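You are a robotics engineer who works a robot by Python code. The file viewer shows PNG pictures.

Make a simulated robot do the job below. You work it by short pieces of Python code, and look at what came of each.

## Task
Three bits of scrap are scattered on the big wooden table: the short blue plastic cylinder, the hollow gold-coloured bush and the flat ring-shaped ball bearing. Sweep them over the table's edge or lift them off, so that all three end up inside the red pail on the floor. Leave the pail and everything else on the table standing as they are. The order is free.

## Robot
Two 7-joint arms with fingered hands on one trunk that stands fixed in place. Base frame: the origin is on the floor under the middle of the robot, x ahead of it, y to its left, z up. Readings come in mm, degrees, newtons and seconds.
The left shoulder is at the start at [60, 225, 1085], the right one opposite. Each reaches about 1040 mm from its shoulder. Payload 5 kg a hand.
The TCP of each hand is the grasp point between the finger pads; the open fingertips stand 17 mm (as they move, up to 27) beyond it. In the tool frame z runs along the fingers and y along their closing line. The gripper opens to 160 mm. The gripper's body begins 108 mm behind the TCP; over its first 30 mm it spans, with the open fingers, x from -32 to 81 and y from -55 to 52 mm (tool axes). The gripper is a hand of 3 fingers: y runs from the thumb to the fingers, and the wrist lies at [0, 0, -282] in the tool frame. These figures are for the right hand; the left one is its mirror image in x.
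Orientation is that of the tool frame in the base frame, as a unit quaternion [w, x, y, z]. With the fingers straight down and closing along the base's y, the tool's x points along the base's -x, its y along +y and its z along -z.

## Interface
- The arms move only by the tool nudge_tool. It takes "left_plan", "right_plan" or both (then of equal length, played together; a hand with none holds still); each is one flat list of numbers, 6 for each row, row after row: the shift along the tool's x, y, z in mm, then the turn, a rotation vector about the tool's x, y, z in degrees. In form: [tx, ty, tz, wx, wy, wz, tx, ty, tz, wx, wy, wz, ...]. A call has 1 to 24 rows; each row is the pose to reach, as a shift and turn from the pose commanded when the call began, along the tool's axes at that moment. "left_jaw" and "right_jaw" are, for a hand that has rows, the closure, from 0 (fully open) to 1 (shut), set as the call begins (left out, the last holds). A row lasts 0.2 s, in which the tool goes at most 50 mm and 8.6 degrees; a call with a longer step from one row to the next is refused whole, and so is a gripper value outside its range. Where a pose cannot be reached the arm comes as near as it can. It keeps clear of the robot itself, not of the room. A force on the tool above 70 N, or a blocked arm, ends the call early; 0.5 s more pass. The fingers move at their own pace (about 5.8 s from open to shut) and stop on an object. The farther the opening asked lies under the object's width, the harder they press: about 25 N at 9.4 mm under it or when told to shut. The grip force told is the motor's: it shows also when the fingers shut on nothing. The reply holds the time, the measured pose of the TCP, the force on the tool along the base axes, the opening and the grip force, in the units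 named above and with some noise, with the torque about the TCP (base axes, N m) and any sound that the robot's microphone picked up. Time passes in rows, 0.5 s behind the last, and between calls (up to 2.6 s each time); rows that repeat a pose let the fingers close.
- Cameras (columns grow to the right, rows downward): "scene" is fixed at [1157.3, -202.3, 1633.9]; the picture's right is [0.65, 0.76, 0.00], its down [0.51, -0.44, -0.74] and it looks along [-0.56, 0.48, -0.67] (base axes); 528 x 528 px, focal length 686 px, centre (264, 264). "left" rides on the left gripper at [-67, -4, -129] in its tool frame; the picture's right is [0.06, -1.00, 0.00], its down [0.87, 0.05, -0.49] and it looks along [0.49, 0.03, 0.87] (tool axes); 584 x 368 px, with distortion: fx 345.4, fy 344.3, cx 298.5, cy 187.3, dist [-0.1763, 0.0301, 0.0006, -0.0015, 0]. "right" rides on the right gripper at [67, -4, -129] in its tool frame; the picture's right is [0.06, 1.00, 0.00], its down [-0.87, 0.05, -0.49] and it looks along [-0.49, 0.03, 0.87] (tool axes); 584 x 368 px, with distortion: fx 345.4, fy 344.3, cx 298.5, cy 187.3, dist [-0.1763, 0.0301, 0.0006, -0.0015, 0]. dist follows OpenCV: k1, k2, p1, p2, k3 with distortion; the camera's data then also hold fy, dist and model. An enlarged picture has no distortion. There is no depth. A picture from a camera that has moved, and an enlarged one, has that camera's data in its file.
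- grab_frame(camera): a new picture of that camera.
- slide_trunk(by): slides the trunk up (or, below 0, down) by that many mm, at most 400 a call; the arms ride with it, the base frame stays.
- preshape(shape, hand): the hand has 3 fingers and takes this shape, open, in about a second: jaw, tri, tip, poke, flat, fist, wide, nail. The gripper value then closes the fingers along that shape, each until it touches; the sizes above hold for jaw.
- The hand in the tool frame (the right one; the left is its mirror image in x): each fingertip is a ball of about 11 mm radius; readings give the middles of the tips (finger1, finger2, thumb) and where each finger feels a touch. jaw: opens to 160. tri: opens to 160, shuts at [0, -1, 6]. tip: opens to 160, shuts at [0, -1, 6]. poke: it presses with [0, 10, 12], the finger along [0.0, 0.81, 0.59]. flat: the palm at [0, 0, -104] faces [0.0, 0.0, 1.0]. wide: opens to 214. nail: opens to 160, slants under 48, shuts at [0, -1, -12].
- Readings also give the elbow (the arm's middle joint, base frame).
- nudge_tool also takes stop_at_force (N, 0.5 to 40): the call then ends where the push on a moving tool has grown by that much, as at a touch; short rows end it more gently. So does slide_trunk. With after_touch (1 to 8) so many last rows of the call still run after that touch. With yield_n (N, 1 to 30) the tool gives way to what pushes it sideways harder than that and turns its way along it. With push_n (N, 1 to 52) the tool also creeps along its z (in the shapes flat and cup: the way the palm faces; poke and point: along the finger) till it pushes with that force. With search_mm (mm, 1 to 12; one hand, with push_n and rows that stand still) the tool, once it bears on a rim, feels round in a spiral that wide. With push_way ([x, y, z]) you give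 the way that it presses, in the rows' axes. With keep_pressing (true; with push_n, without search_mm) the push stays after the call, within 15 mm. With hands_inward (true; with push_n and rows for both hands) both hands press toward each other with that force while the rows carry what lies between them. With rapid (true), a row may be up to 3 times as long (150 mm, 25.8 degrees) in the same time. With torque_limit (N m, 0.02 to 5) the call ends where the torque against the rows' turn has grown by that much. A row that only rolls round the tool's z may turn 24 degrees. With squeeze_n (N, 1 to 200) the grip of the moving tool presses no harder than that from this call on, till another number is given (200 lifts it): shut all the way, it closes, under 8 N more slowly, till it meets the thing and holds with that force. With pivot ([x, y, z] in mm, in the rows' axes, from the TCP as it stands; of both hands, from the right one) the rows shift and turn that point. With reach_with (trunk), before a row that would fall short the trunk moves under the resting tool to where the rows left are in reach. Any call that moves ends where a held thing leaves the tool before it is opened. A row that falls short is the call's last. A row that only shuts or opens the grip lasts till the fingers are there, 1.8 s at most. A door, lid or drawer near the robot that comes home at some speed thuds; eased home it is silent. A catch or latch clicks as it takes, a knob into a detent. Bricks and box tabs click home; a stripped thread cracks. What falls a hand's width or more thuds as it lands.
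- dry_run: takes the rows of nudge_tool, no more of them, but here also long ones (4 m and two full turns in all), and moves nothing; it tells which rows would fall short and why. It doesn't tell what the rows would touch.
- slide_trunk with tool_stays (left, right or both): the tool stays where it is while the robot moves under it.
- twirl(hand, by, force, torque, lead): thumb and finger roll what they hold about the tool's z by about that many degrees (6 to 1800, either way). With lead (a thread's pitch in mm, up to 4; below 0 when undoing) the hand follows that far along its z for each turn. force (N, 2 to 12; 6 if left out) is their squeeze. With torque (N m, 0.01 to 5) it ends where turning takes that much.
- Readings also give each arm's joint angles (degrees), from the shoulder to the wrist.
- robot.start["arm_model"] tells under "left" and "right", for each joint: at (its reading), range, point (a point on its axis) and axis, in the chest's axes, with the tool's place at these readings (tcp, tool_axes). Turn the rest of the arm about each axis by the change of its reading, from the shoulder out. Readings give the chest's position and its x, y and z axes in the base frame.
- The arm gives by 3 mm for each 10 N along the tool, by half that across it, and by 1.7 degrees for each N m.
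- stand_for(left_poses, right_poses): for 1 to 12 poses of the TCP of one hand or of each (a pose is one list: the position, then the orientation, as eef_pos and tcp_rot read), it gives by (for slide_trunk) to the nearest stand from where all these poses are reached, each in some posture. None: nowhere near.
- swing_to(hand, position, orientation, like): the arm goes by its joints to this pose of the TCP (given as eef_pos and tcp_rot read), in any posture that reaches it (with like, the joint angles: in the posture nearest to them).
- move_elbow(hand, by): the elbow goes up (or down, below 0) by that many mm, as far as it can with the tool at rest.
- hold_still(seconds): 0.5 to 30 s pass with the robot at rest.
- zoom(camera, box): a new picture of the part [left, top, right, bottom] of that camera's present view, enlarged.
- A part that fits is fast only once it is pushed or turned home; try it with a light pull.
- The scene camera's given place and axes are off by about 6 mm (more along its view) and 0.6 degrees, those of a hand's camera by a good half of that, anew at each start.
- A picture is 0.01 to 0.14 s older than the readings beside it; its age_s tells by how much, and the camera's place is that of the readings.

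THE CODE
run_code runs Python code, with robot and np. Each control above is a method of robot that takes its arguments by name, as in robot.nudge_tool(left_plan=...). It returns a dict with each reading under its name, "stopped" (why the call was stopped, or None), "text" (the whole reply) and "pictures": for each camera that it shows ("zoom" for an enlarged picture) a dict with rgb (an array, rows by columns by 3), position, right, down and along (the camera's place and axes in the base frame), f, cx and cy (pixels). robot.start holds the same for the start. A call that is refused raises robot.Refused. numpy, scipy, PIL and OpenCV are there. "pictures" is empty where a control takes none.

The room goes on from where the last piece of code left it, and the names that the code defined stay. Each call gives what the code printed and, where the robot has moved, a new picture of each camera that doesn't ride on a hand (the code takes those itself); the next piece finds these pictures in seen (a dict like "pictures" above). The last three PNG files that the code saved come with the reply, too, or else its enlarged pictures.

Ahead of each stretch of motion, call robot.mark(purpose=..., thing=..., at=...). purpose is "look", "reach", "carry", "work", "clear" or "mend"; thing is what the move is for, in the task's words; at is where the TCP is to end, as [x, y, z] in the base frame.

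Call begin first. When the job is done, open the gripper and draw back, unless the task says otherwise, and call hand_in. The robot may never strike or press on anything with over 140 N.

Request:
begin()

```text
The code runs in /workdir/runs/start0.
time: 0.0
left_eef_pos: [474.4, 563.9, 1071.6]
left_tcp_rot: [0.0, 0.0, 1.0, 0.001]
left_contact_force: [0.1, -0.2, -0.7]
left_moment: [0.01, 0.01, 0.03]
left_gripper_width: 159.7
left_gripper_force: 0.2
left_shape: jaw
left_fingertips: [[-15.0, 90.9, 5.7], [16.0, 91.0, 6.2], [-0.5, -92.3, 4.4]]
left_joint angles: [22.8, 11.4, -7.0, 87.8, -41.4, 84.8, 39.9]
left_elbow: [166.5, 404.7, 1431.6]
right_eef_pos: [528.0, 64.1, 1043.1]
right_tcp_rot: [0.0, 0.0, 1.0, 0.001]
right_contact_force: [0.5, -0.7, 0.3]
right_moment: [0.01, 0.0, -0.04]
right_gripper_width: 159.9
right_gripper_force: 0.0
right_shape: jaw
right_fingertips: [[14.7, 89.9, 7.3], [-14.9, 89.3, 7.4], [-1.0, -92.0, 4.7]]
right_joint angles: [-33.1, 37.3, 5.9, 87.6, -44.1, 82.1, -65.5]
right_elbow: [287.0, -181.8, 1415.0]
trunk travel left (down, up): [-473.0, 117.0]
chest position: [-0.3, -0.5, 1085.0]
chest axes: [[1.0, 0.0, -0.0001], [0.0, 1.0, -0.0001], [0.0001, 0.0001, 1.0]]
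at 0 s; pictures: scene
```

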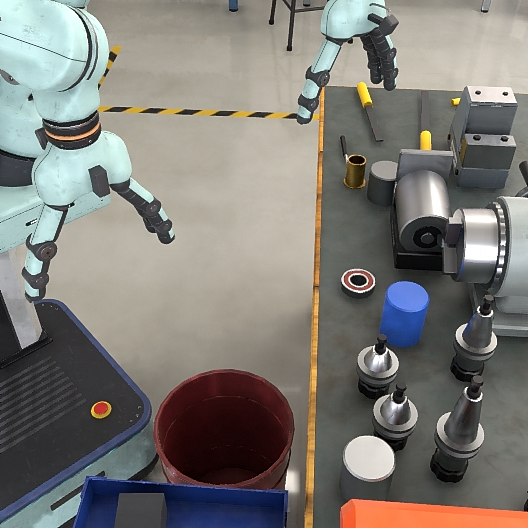

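```python
from PIL import Image
import json
print(robot.start.keys())
print(robot.start['arm_model'])
def save(p,name,scale=1):
    im=Image.fromarray(p['rgb'])
    if scale!=1: im=im.resize((int(im.width*scale),int(im.height*scale)),Image.LANCZOS)
    im.save(name)
S0=robot.start['pictures']['scene']
print({k:v for k,v in S0.items() if k!='rgb'})
L0=robot.grab_frame(camera='left')['pictures']['left']
R0=robot.grab_frame(camera='right')['pictures']['right']
print({k:v for k,v in L0.items() if k!='rgb'})
print({k:v for k,v in R0.items() if k!='rgb'})
save(S0,'s.png',2);save(L0,'l.png',2);save(R0,'r.png',2)
```

```text
dict_keys(['stopped', 'text', 'time', 'left_eef_pos', 'left_tcp_rot', 'left_contact_force', 'left_moment', 'left_gripper_width', 'left_gripper_force', 'left_shape', 'left_fingertips', 'left_joint angles', 'left_elbow', 'right_eef_pos', 'right_tcp_rot', 'right_contact_force', 'right_moment', 'right_gripper_width', 'right_gripper_force', 'right_shape', 'right_fingertips', 'right_joint angles', 'right_elbow', 'trunk travel left (down, up)', 'chest position', 'chest axes', 'pictures', 'arm_model'])
{'left': {'at': [22.82, 11.36, -7.03, 87.83, -41.43, 84.84, 39.92], 'range': [[-129.0, 129.0], [-84.0, 118.0], [-147.0, 147.0], [2.0, 147.0], [-164.0, 164.0], [-164.0, 164.0], [-172.0, 172.0]], 'point': [[59.9, 166.1, -160.3], [59.9, 224.7, 0.1], [81.8, 273.8, 107.9], [165.9, 403.8, 345.9], [268.4, 465.2, 345.3], [474.1, 563.4, 269.0], [474.1, 563.4, 199.0]], 'axis': [[-0.0001, 0.3428, 0.9394], [-0.3878, 0.8659, -0.316], [-0.1815, -0.4078, -0.8949], [-0.4954, 0.824, -0.275], [-0.8558, -0.4085, 0.3175], [-0.6641, 0.5556, 0.5003], [-0.0001, -0.0003, 1.0]], 'slides': [False, False, False, False, False, False, False], 'tcp': [474.1, 563.5, -12.7], 'tool_axes': [[-1.0, 0.0001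, -0.0001], [0.0001, 1.0, 0.0003], [0.0001, 0.0003, -1.0]]}, 'right': {'at': [-33.14, 37.34, 5.88, 87.61, -44.08, 82.1, -65.53], 'range': [[-129.0, 129.0], [-84.0, 118.0], [-147.0, 147.0], [2.0, 147.0], [-164.0, 164.0], [-164.0, 164.0], [-172.0, 172.0]], 'point': [[59.9, -166.4, -160.4], [59.9, -225.0, 0.1], [121.1, -220.3, 103.8], [287.5, -182.4, 330.6], [377.1, -103.5, 324.8], [527.7, 63.4, 240.1], [527.8, 63.4, 170.1]], 'axis': [[0.0001, 0.343, -0.9393], [-0.5467, 0.7865, 0.2872], [0.5078, 0.0387, 0.8606], [-0.612, 0.7193, 0.3288], [0.6269, 0.6947, -0.3527], [-0.3576, 0.789, -0.4997], [0.0001, 0.0007, -1.0]], 'slides': [False, False, False, False, False, False, False], 'tcp': [527.8, 63.6, -41.7], 'tool_axes': [[-1.0, 0.0013, -0.0001], [0.0013, 1.0, 0.0007], [0.0001, 0.0007, -1.0]]}}
{'position': array([1157.3, -202.3, 1633.9]), 'right': array([0.6526, 0.7577, 0.    ]), 'down': array([ 0.5076, -0.4373, -0.7424]), 'along': array([-0.5625,  0.4845, -0.67  ]), 'f': 685.7, 'cx': 264.0, 'cy': 264.0, 'age_s': 0.121}
{'position': array([ 542. ,  560.1, 1201.6]), 'right': array([-6.240e-02, -9.981e-01,  1.000e-04]), 'down': array([-0.8686,  0.0543,  0.4926]), 'along': array([-0.4916,  0.0306, -0.8703]), 'f': 345.4, 'cx': 298.5, 'cy': 187.3, 'fy': 344.3, 'dist': array([-0.1763,  0.0301,  0.0006, -0.0015,  0.    ]), 'model': 'radial', 'age_s': 0.044}
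{'position': array([ 460.2,   59.7, 1173.2]), 'right': array([-0.0604,  0.9981,  0.0028]), 'down': array([0.87  , 0.0512, 0.4904]), 'along': array([ 0.4894,  0.032 , -0.8715]), 'f': 345.4, 'cx': 298.5, 'cy': 187.3, 'fy': 344.3, 'dist': array([-0.1763,  0.0301,  0.0006, -0.0015,  0.    ]), 'model': 'radial', 'age_s': 0.033}
at 0 s; pictures: s.png, l.png, r.png
```

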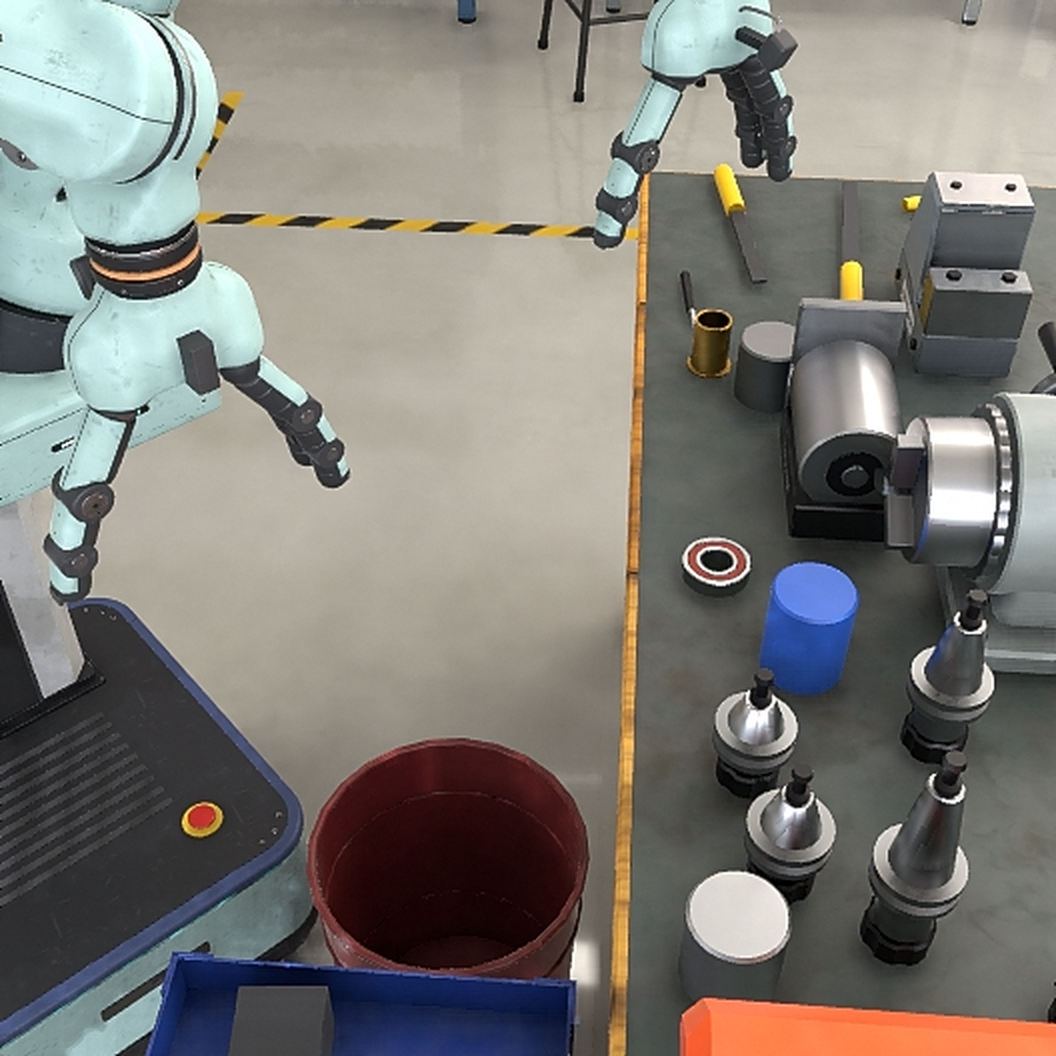

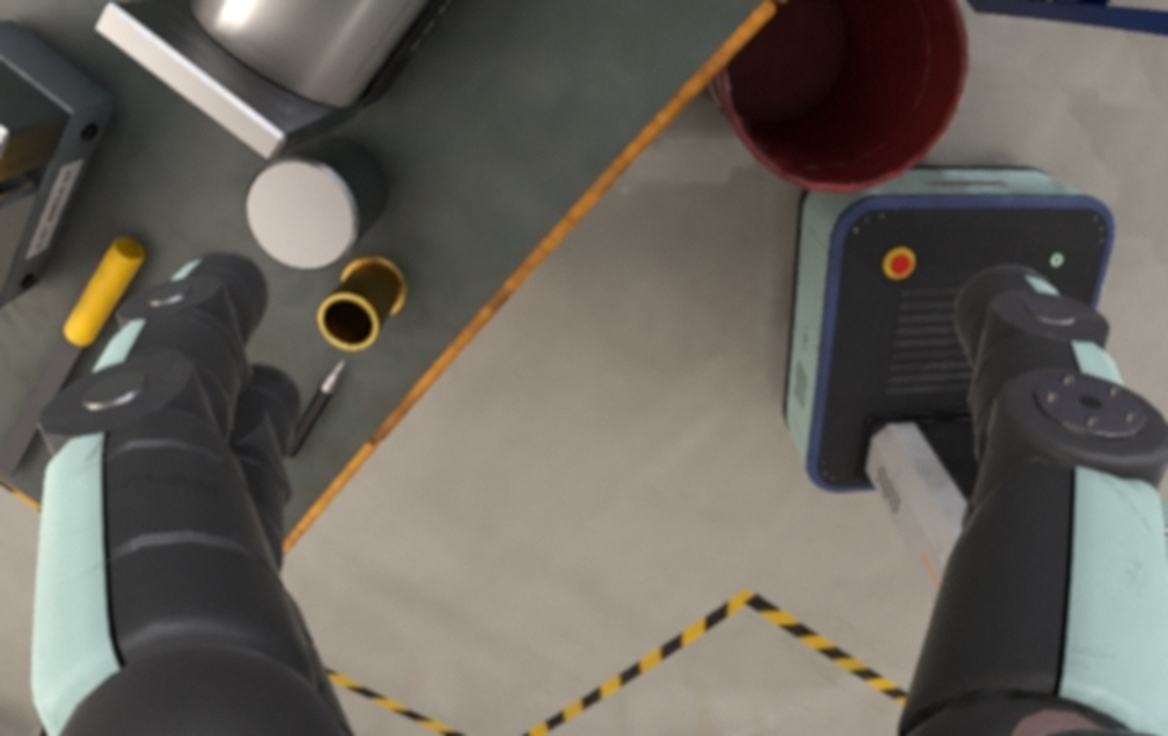

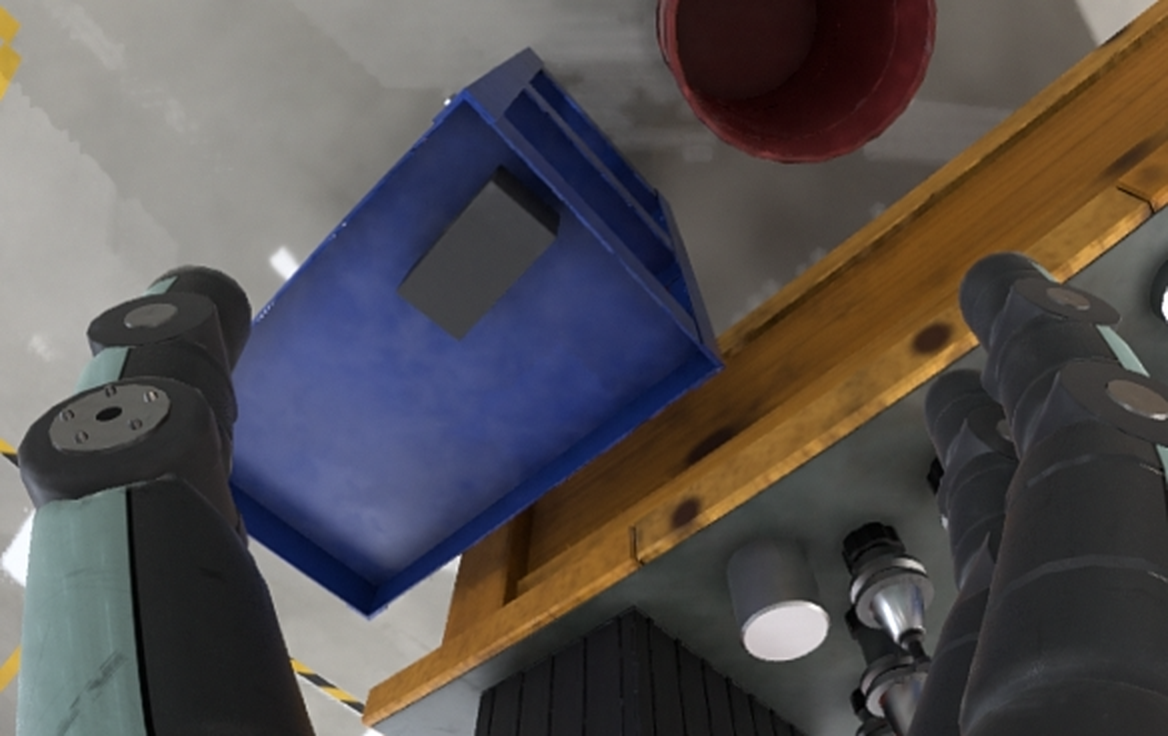

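```python
Z1=robot.zoom(camera='scene',box=[320,120,420,220])['pictures']['zoom']
Z2=robot.zoom(camera='scene',box=[325,250,445,370])['pictures']['zoom']
Z3=robot.zoom(camera='left',box=[110,60,250,200])['pictures']['zoom']
for Z in (Z1,Z2,Z3): print(Z['rgb'].shape,{k:v for k,v in Z.items() if k!='rgb'})
save(Z1,'z1.png');save(Z2,'z2.png');save(Z3,'z3.png')
```

```text
(528, 528, 3) {'position': array([1157.3, -202.3, 1633.9]), 'right': array([0.6526, 0.7577, 0.    ]), 'down': array([ 0.5076, -0.4373, -0.7424]), 'along': array([-0.5625,  0.4845, -0.67  ]), 'f': 3620.5, 'cx': -295.7, 'cy': 760.3, 'age_s': 0.121}
(528, 528, 3) {'position': array([1157.3, -202.3, 1633.9]), 'right': array([0.6526, 0.7577, 0.    ]), 'down': array([ 0.5076, -0.4373, -0.7424]), 'along': array([-0.5625,  0.4845, -0.67  ]), 'f': 3017.1, 'cx': -268.4, 'cy': 61.6, 'age_s': 0.121}
(372, 584, 3) {'position': array([ 542. ,  560.1, 1201.6]), 'right': array([-6.240e-02, -9.981e-01,  1.000e-04]), 'down': array([-0.8686,  0.0543,  0.4926]), 'along': array([-0.4916,  0.0306, -0.8703]), 'f': 842.8, 'cx': 601.1, 'cy': 339.4, 'age_s': 0.044}
at 0 s; pictures: z1.png, z2.png, z3.png
```

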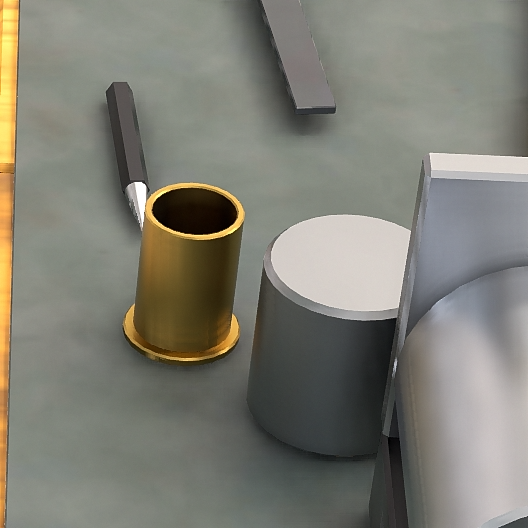

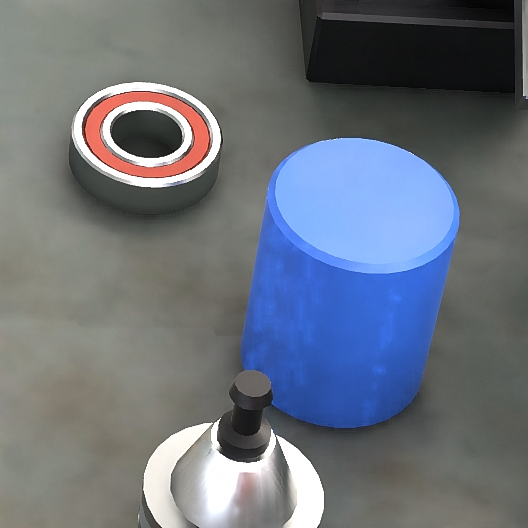

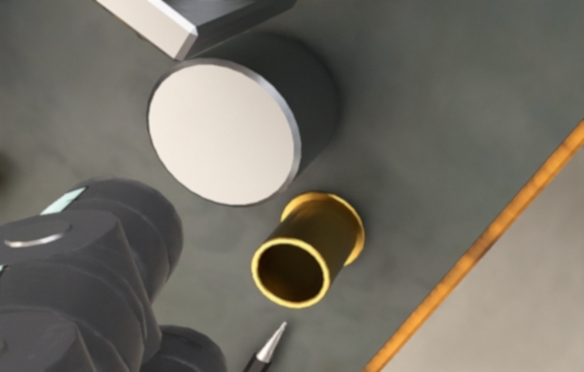

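```python
import cv2
from scipy.spatial.transform import Rotation as Rot, Slerp
from scipy.optimize import least_squares
np.set_printoptions(precision=1,suppress=True)
def ray(p,u,v):
    if 'dist' in p:
        K=np.array([[p['f'],0,p['cx']],[0,p['fy'],p['cy']],[0,0,1]])
        x,y=cv2.undistortPointsIter(np.array([[[u,v]]],float),K,np.array(p['dist']),None,None,(3,100,1e-9))[0,0]
    else:
        x=(u-p['cx'])/p['f'];y=(v-p['cy'])/p['f']
    d=p['along']+x*p['right']+y*p['down']
    return np.array(p['position'],float),d/np.linalg.norm(d)
def proj(p,P):
    q=np.atleast_2d(P)-p['position']
    z=q@p['along'];x=q@p['right']/z;y=q@p['down']/z
    if 'dist' in p:
        k1,k2,p1,p2,k3=p['dist'];r2=x*x+y*y;g=1+k1*r2+k2*r2*r2
        x,y=x*g+2*p1*x*y+p2*(r2+2*x*x),y*g+p1*(r2+2*y*y)+2*p2*x*y
    return np.c_[p['cx']+p['f']*x,p['cy']+p.get('fy',p['f'])*y]
def tri(*rs):
    A=np.zeros((3,3));b=np.zeros(3)
    for o,d in rs:
        M=np.eye(3)-np.outer(d,d);A+=M;b+=M@o
    P=np.linalg.solve(A,b)
    return P,[round(float(np.linalg.norm(np.cross(P-o,d))),1) for o,d in rs]
def onz(p,u,v,z):
    o,d=ray(p,u,v);return o+d*(z-o[2])/d[2]
print('bush top',tri(ray(Z1,195,210),ray(Z3,291,272)))
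print('bush base',tri(ray(Z1,181,327),ray(Z3,322,230)))
print('grey top',tri(ray(Z1,355,262),ray(Z3,222,133)))
print('grey2 top',tri(ray(S0,369,457),ray(R0,392.5,315.5)))
print('estop',tri(ray(S0,101,409),ray(L0,450,131.5)))
print('file tip',tri(ray(S0,360.5,83.5),ray(L0,38,170)))
print('file tip',tri(ray(S0,425.5,131.5),ray(L0,38,170)))
```

```text
bush top (array([390.6, 708.2, 858.2]), [0.8, 0.8])
bush base (array([387.2, 711.7, 800. ]), [1.0, 1.0])
grey top (array([457.5, 720.3, 863.5]), [1.5, 1.5])
grey2 top (array([866.3, 230. , 832.9]), [2.5, 2.5])
estop (array([180.5, 142.1, 297.8]), [8.0, 8.0])
file tip (array([ 501.5,  600.5, 1123.4]), [28.8, 28.8])
file tip (array([385.3, 924.9, 833.4]), [7.2, 7.2])
at 0 s; pictures: none, as the robot has not moved
```

```python
Z4=robot.zoom(camera='scene',box=[140,350,318,528])['pictures']['zoom']
Z5=robot.zoom(camera='scene',box=[300,320,508,528])['pictures']['zoom']
Z6=robot.zoom(camera='right',box=[290,220,510,360])['pictures']['zoom']
save(Z4,'z1.png',2);save(Z5,'z2.png',2);save(Z6,'z3.png',2)
```

```text
at 0 s; pictures: z1.png, z2.png, z3.png
```

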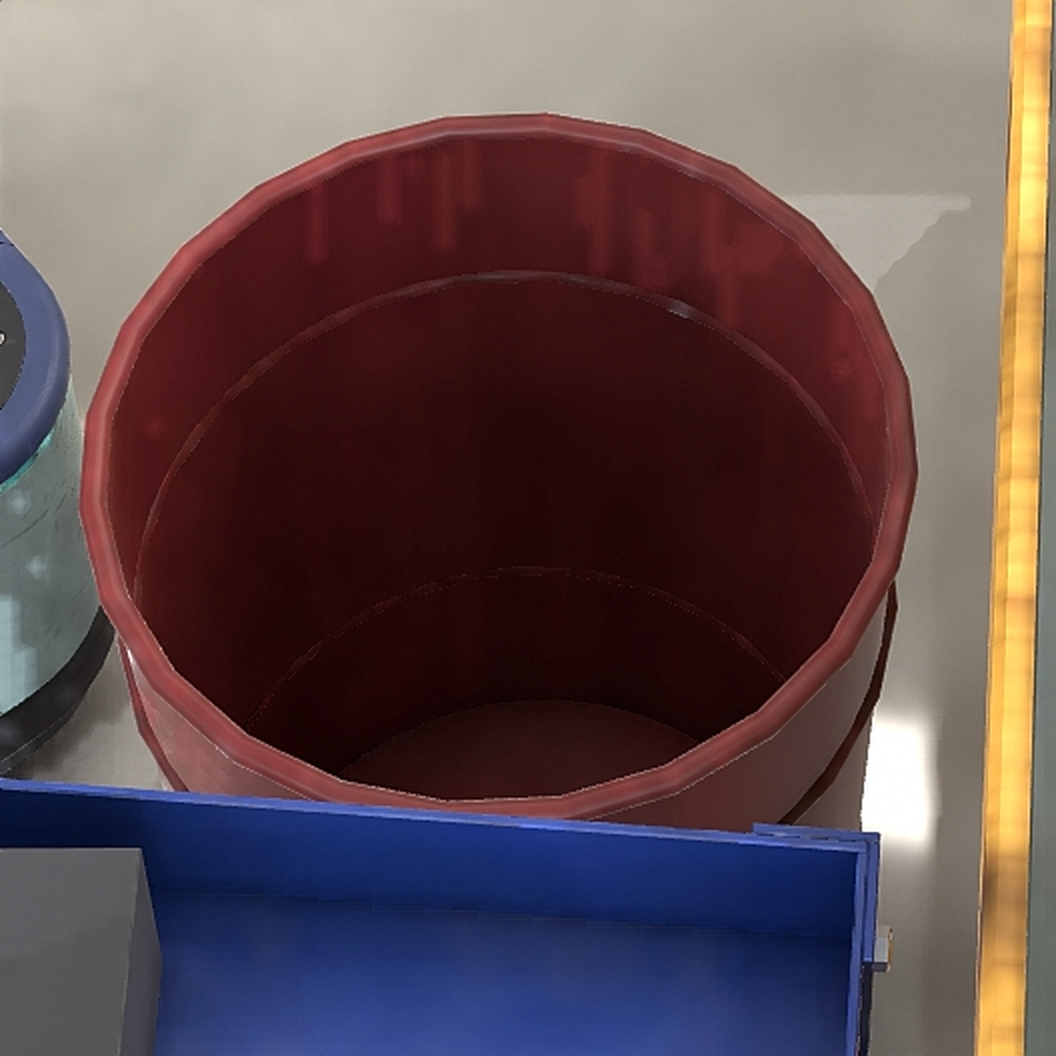

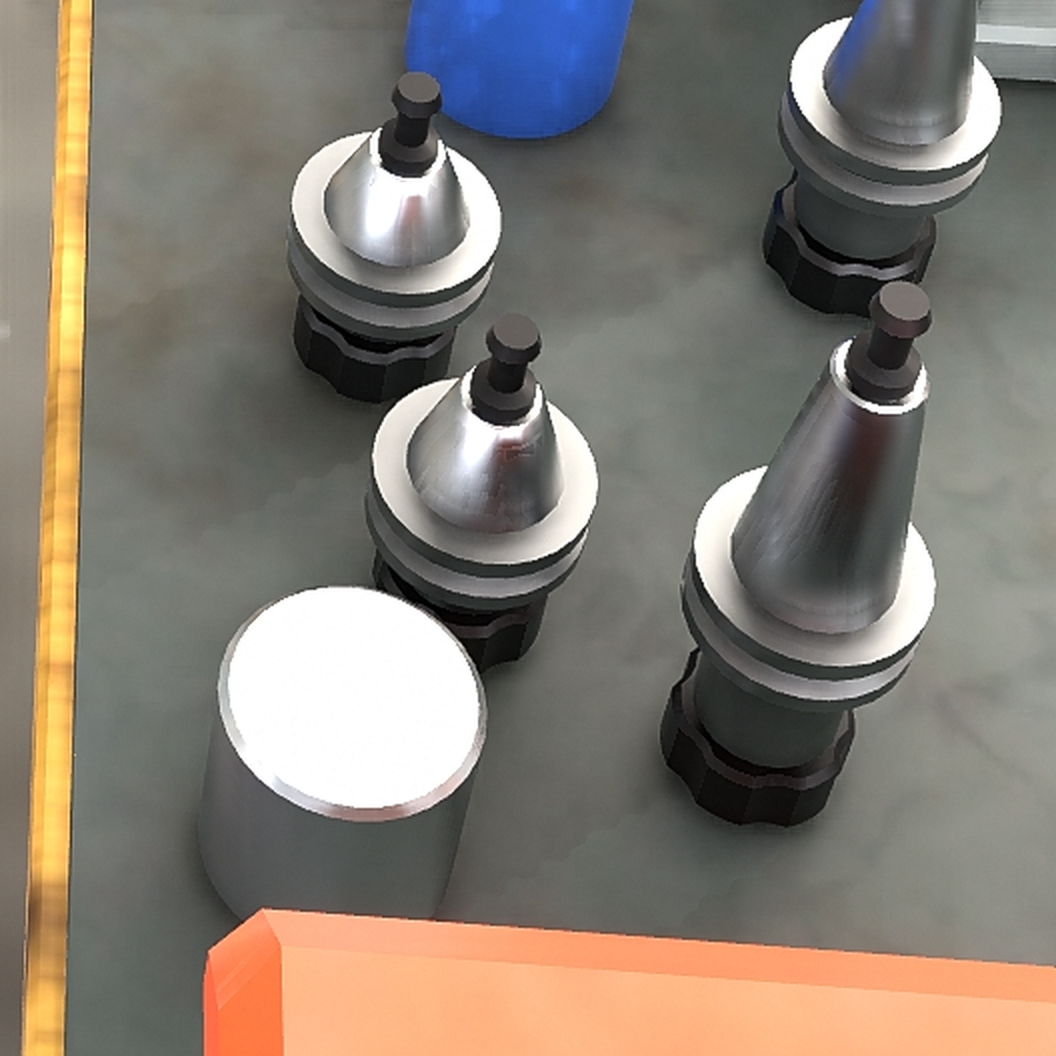

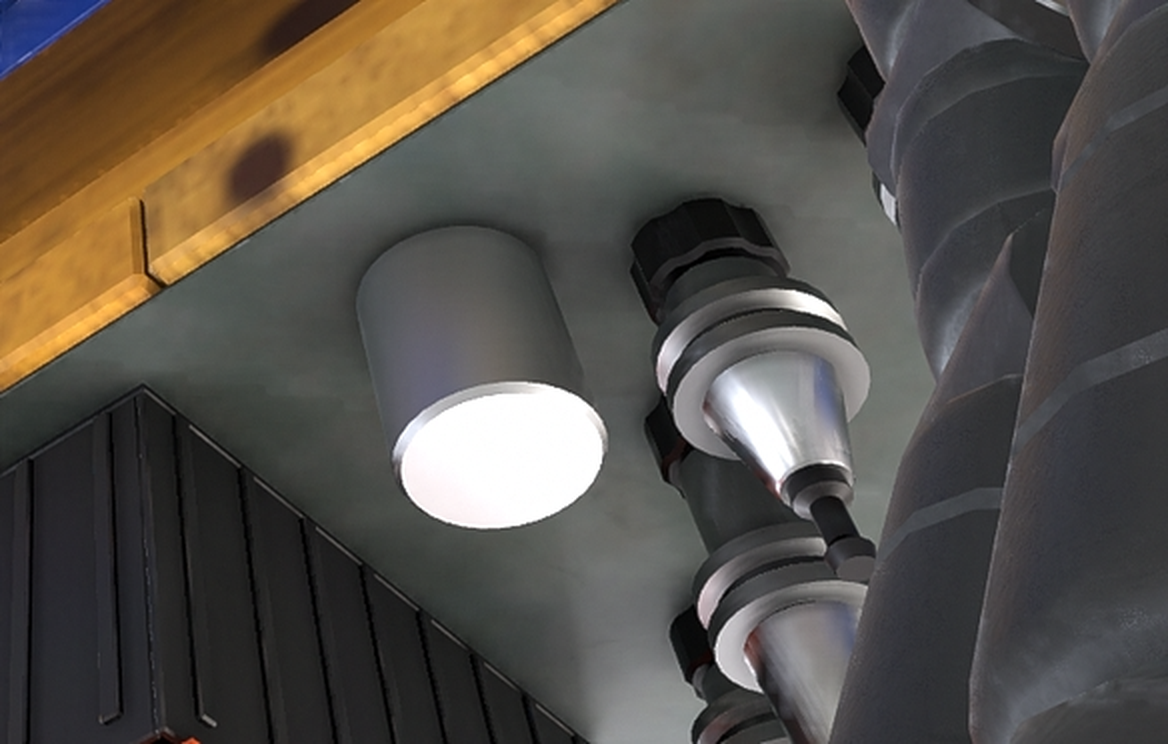

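```python
Z7=robot.zoom(camera='right',box=[310,0,490,110])['pictures']['zoom']
Z8=robot.zoom(camera='left',box=[330,0,510,110])['pictures']['zoom']
Z9=robot.zoom(camera='scene',box=[280,10,420,150])['pictures']['zoom']
save(Z7,'z1.png',2);save(Z8,'z2.png',2);save(Z9,'z3.png',2)
```

```text
at 0 s; pictures: z1.png, z2.png, z3.png
```

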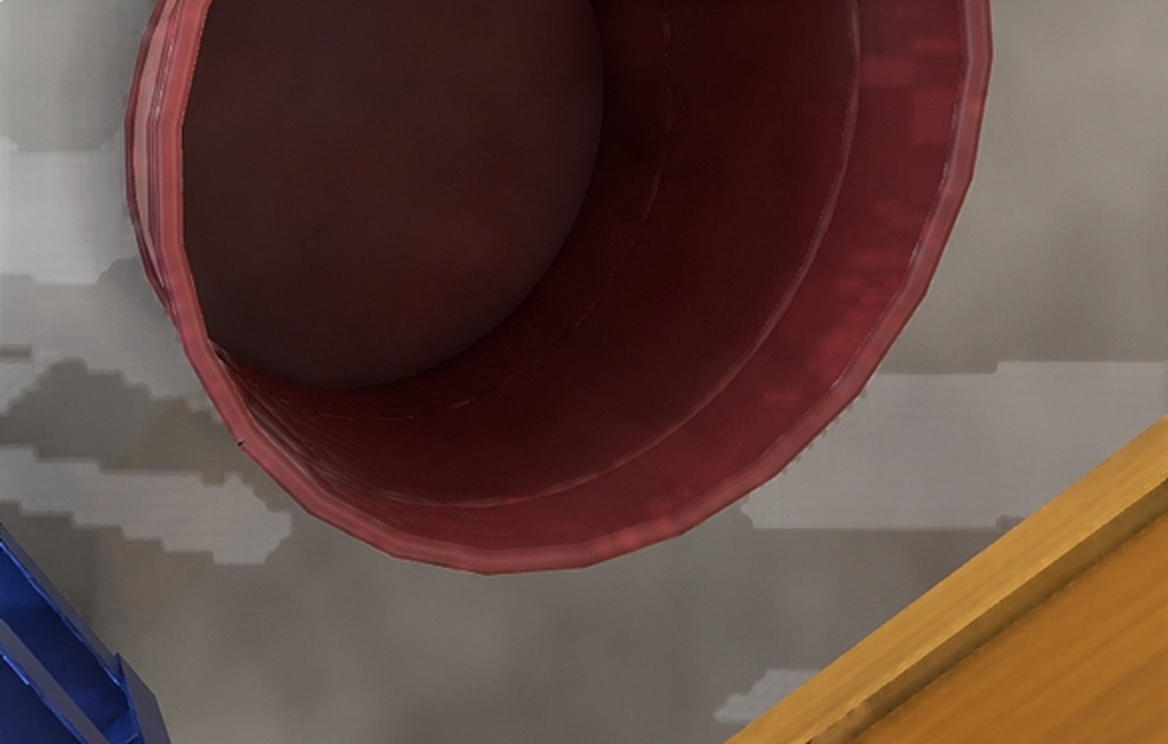

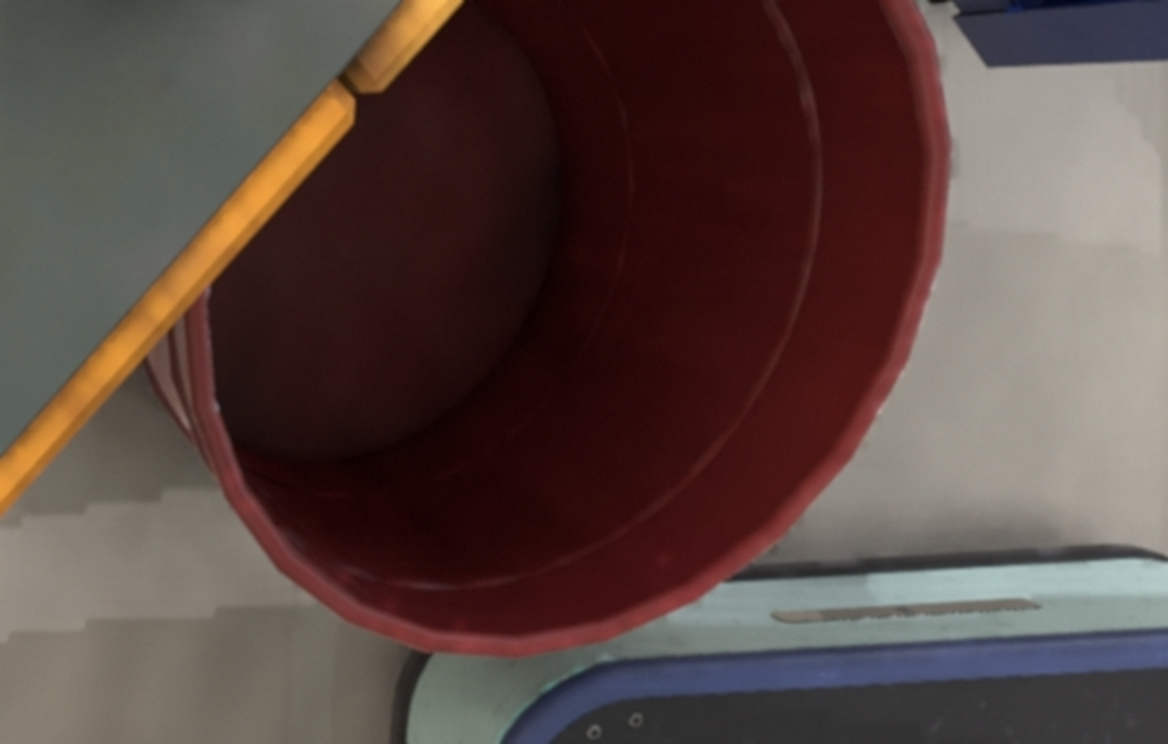

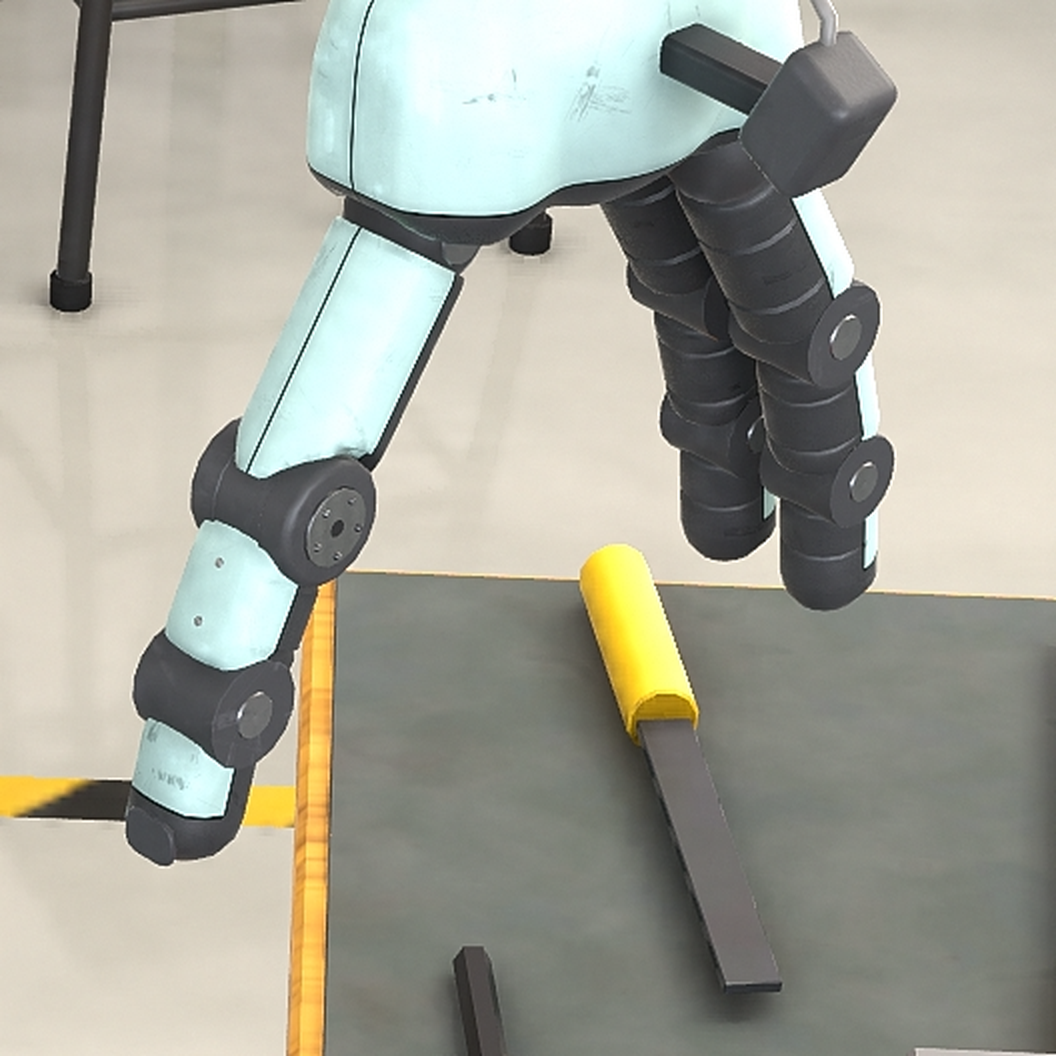

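```python
Z10=robot.zoom(camera='scene',box=[10,150,190,330])['pictures']['zoom']
Z11=robot.zoom(camera='right',box=[484,50,584,170])['pictures']['zoom']
Z12=robot.zoom(camera='scene',box=[270,240,370,340])['pictures']['zoom']
save(Z10,'z1.png',2);save(Z11,'z2.png',2);save(Z12,'z3.png',2)
st=robot.start
def pose(st,h):
    q=st[h+'_tcp_rot'];return np.array(st[h+'_eef_pos'],float),Rot.from_quat([q[1],q[2],q[3],q[0]])
for h,Z in (('left',Z9),('right',Z10)):
    p,R=pose(st,h)
    T=p+R.apply(st[h+'_fingertips']);print(T,proj(Z,T)*2)
```

```text
[[ 489.4  654.8 1066.1]
 [ 458.4  654.9 1065.6]
 [ 474.9  471.6 1067. ]] [[822.4 625.2]
 [720.6 577.5]
 [189.1 870.9]]
[[ 513.3  154.  1036. ]
 [ 542.9  153.4 1035.9]
 [ 529.   -27.9 1038.2]] [[843.9 501.9]
 [914.6 566.1]
 [154.7 894.9]]
at 0 s; pictures: z1.png, z2.png, z3.png
```

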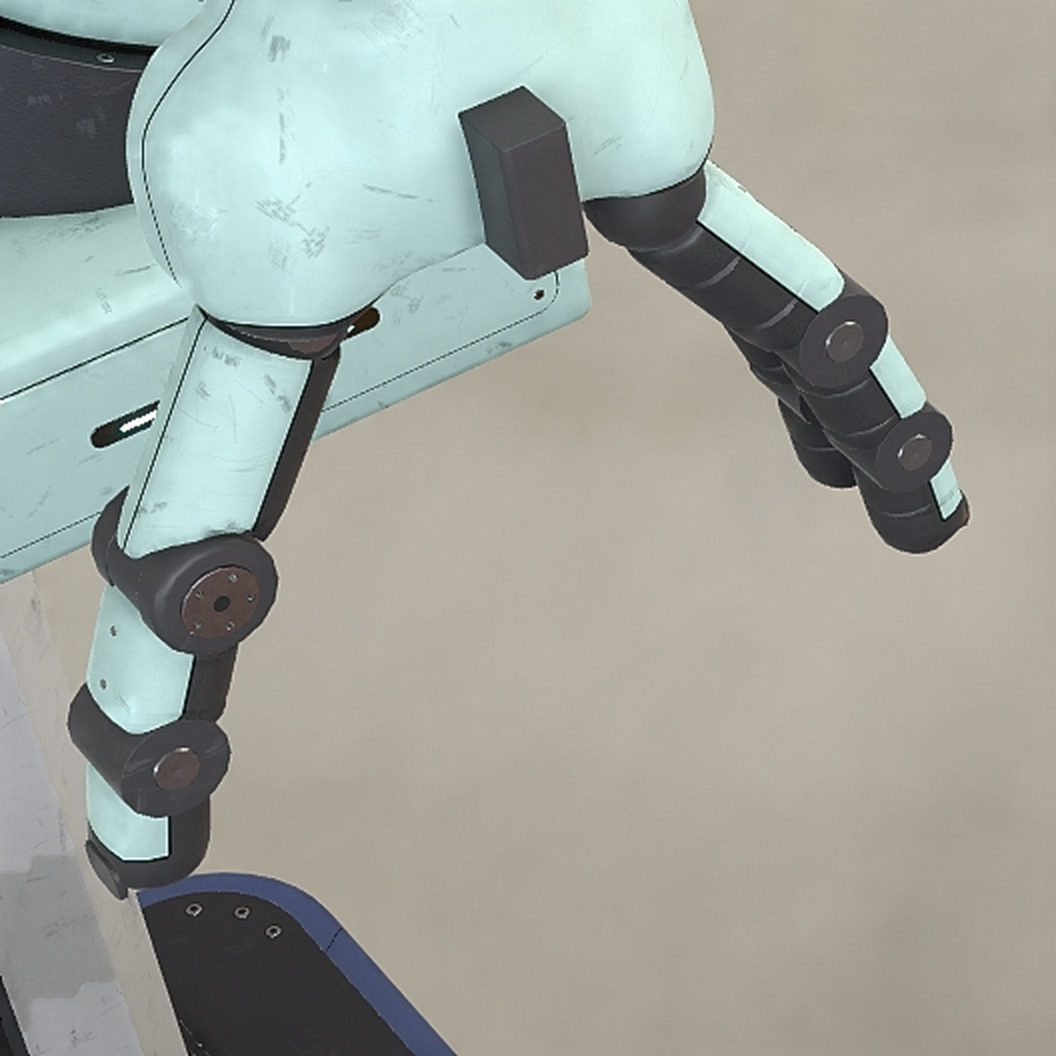

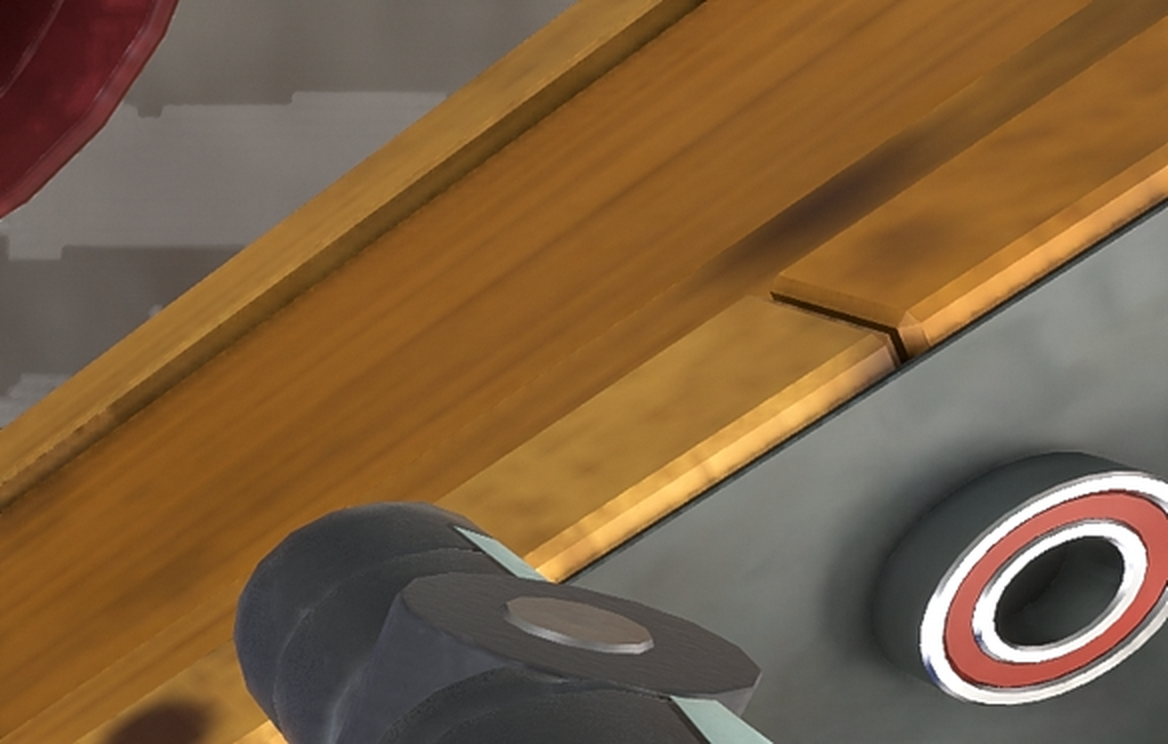

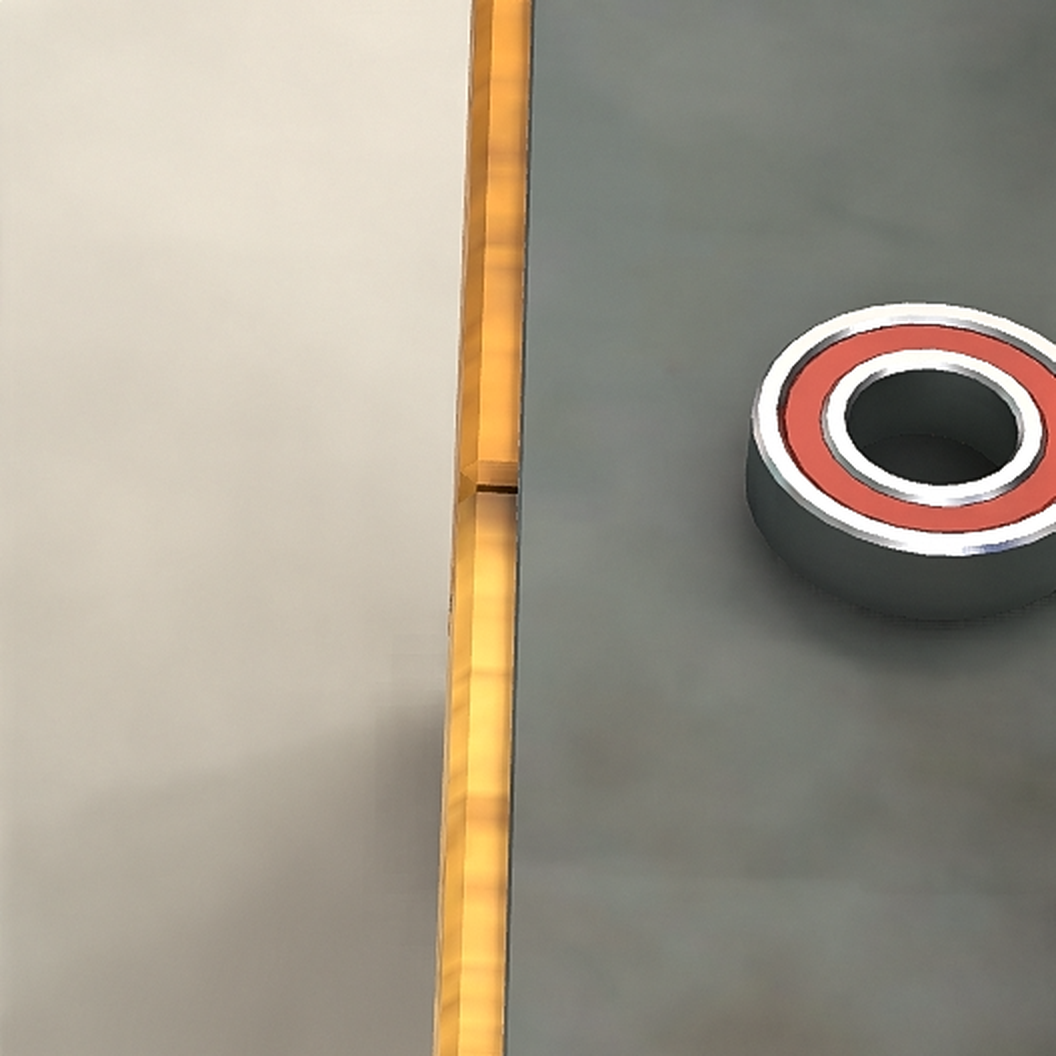

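```python
def corr(p,c):
    # c: rotation (deg, camera axes), shift (mm, camera axes)
    A=np.c_[p['right'],p['down'],p['along']]
    A2=A@Rot.from_rotvec(np.radians(c[:3])).as_matrix()
    q=dict(p);q['position']=p['position']+A@c[3:6];q['right'],q['down'],q['along']=A2.T
    return q
pl,Rl=pose(st,'left');pr,Rr=pose(st,'right')
TL=pl+Rl.apply(st['left_fingertips']);TR=pr+Rr.apply(st['right_fingertips'])
known=[(0,Z9,TL[0],(414,281)),(0,Z9,TL[1],(364,257)),(0,Z9,TL[2],(93.5,402.5)),(0,Z10,TR[1],(457,251.5)),(0,Z10,TR[2],(75,415))]
pts={'seam1':[(0,Z12,(259,245)),(2,Z11,(451.5,181)),(1,Z8,(171,38))],
'bearing':[(0,Z12,(466,213)),(2,Z11,(529.5,296))],
'bush':[(0,Z1,(195,210)),(1,Z3,(291,272))],
'flange':[(0,Z1,(181,325)),(1,Z3,(322,230))],
'grey':[(0,Z1,(355,262)),(1,Z3,(222,133))],
'grey2':[(0,Z5,(176.5,348.5)),(2,Z6,(250.5,230))],
'pin2':[(0,Z5,(257,166.5)),(2,Z6,(426.5,283))],
'estop':[(0,S0,(101,409)),(1,L0,(450,131.5))],
'seam2':[(0,Z1,(14,173)),(1,L0,(186,220))]}
rim=[(0,Z4,np.array([(545,113),(444,118),(345,143),(257,187),(180,249),(120,328),(87,414),(80,500),(875,296),(909,376),(917,467),(900,560),(815,224),(736,166),(643,130)])/2),
(2,Z7,np.array([(993,55),(973,175),(927,287),(858,395),(778,472),(687,530),(590,566),(487,575),(392,556),(306,512),(238,440),(185,352)])/2),
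(1,Z8,np.array([(937,55),(950,145),(942,250),(908,360),(852,460),(780,540),(697,600),(605,641),(513,658),(425,652),(345,622),(277,566)])/2)]
def solve():
    names=list(pts)
    X0=np.array([tri(*[ray(p,*uv) for c,p,uv in pts[n]])[0] for n in names])
    def res(x):
        C=x[:18].reshape(3,6);ci=x[18:22];X=x[22:].reshape(-1,3);r=[]
        r+=list(C[0]/[.6,.6,.6,5,5,8]);r+=list(C[1]/[.35,.35,.35,3,3,4]);r+=list(C[2]/[.35,.35,.35,3,3,4])
        for c,p,P,uv in known:
            o,d=ray(corr(p,C[c]),*uv);r+=list(np.cross(P-o,d)/1.5)
        for n,P in zip(names,X):
            for c,p,uv in pts[n]:
                o,d=ray(corr(p,C[c]),*uv);r+=list(np.cross(P-o,d)/(2.5 if n=='estop' else 0.8))
        for c,p,U in rim:
            q=corr(p,C[c])
            for uv in U:
                P=onz(q,*uv,ci[2]);r.append((np.linalg.norm(P[:2]-ci[:2])-ci[3])/3)
        D=dict(zip(names,X))
        r.append((D['seam1'][2]-D['seam2'][2])/0.5)
        r+=list((D['bush'][:2]-D['flange'][:2])/0.7)
        return np.array(r)
    s=least_squares(res,np.r_[np.zeros(18),480,250,350,140,X0.ravel()])
    print(s.cost);
    C=s.x[:18].reshape(3,6)
    with np.printoptions(precision=2): print(C)
    print('pail',s.x[18:22])
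    D=dict(zip(names,s.x[22:].reshape(-1,3)))
    for n in names: print(n,D[n])
    return C,s.x[18:22],D
C,pail,D=solve()
```

```text
8.61096792015156
[[-0.71 -0.02 -0.36  1.38  0.89 -1.66]
 [-0.16 -0.18 -0.24 -2.06 -0.49 -2.73]
 [-0.32 -0.16  0.04 -1.23  0.08  2.83]]
pail [467.8 283.6 388.2 149.8]
seam1 [545.5 458.7 750.5]
bearing [594.7 509.1 769.7]
bush [372.3 731.  818.1]
flange [372.3 731.1 762.2]
grey [447.2 740.1 829.3]
grey2 [876.8 228.1 827.5]
pin2 [848.8 311.4 883.1]
estop [173.  135.  261.3]
seam2 [235.8 767.4 750.6]
at 0 s; pictures: none, as the robot has not moved
```

```python
ZT=753
cz1,cz2,cz5,cs=[corr(z,C[0]) for z in (Z1,Z2,Z5,S0)]
def width(p,u1,u2,v,z): return np.linalg.norm(onz(p,u1,v,z)-onz(p,u2,v,z))
print('bush d',width(cz1,145,245,210,818),'flange',width(cz1,123,240,326,758))
print('bearing d',width(cz2,70,223,134,769))
def cylfit(p,top,lr,botv):
    # top centre px, left/right px at top, lowest px of the base
    def res(x):
        X,Y,H,r=x;a=np.linspace(0,2*np.pi,360)
        ct=proj(p,np.c_[X+r*np.cos(a),Y+r*np.sin(a),0*a+H]);cb=proj(p,np.c_[X+r*np.cos(a),Y+r*np.sin(a),0*a+ZT])
        c=proj(p,[X,Y,H])[0]
        return [c[0]-top[0],c[1]-top[1],np.ptp(ct[:,0])-(lr[1]-lr[0]),cb[:,1].max()-botv]
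    P=onz(p,*top,ZT+50)
    return least_squares(res,[*P,25]).x
print('blue',cylfit(cz2,(364,201),(266,460),430))
print('bearing',cylfit(cz2,(147,133),(70,223),214))
print('bush',cylfit(cz1,(195,210),(145,245),358))
print('grey',cylfit(cz1,(355,262),(263,447),458))
def holder(p,pin,base):
    B=onz(p,*base,ZT);o,d=ray(p,*pin);P,e=tri((o,d),(B,np.array([0,0,1.])));return P,e
print('h1',holder(cs,(382,338),(373.5,386)))
print('h2',holder(cs,(401,385.5),(390.5,439)))
print('h3',holder(cs,(488,298),(467.5,369)))
print('h4',holder(cs,(477.5,379.5),(449,468)))
for n,uv in dict(motorFL=(394.5,268),motorFR=(443,271),divFL=(476,333),divFR=(528,336),edge1=(313,528),edge2=(325,87),punch1=(342.5,137),punch2=(348,166)).items(): print(n,onz(cs,*uv,ZT))
Z13=robot.zoom(camera='scene',box=[328,140,528,340])['pictures']['zoom'];save(Z13,'z1.png',2)
cr=corr(R0,C[2]);cl=corr(L0,C[1])
print('cart corner',tri(ray(cs,287,491),ray(cr,361,183)))
print('cart corner',tri(ray(cs,87,477),ray(cr,233,46)))
print('plate corner',tri(ray(cs,401,149.5),ray(cl,133,78)))
```

```text
bush d 39.806250829835456 flange 48.00073259380862
bearing d 63.08561981651254
blue [718.1 485.8 841.   35.4]
bearing [593.9 510.4 768.6  31.4]
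bush [365.5 738.5 811.6  19.9]
grey [440.2 748.7 821.7  35.5]
h1 (array([766.8, 366.2, 868.3]), [0.2, 0.2])
h2 (array([848.8, 313.2, 881.4]), [1.2, 1.2])
h3 (array([840.9, 507.5, 916.3]), [1.8, 1.8])
h4 (array([935.1, 341.2, 956.1]), [1.5, 1.5])
motorFL [604.7 599.2 753. ]
motorFR [669.  662.5 753. ]
divFL [803.8 582.8 753. ]
divFR [865.3 644.9 753. ]
edge1 [875.1 131.4 753. ]
edge2 [ 20.4 985.6 753. ]
punch1 [220.8 848.2 753. ]
punch2 [313.2 772.3 753. ]
cart corner (array([760. , 192.1, 619.2]), [0.7, 0.7])
cart corner (array([530.8, -38.4, 619.1]), [0.8, 0.8])
plate corner (array([496.3, 707.9, 916. ]), [0.5, 0.5])
at 0 s; pictures: z1.png
```

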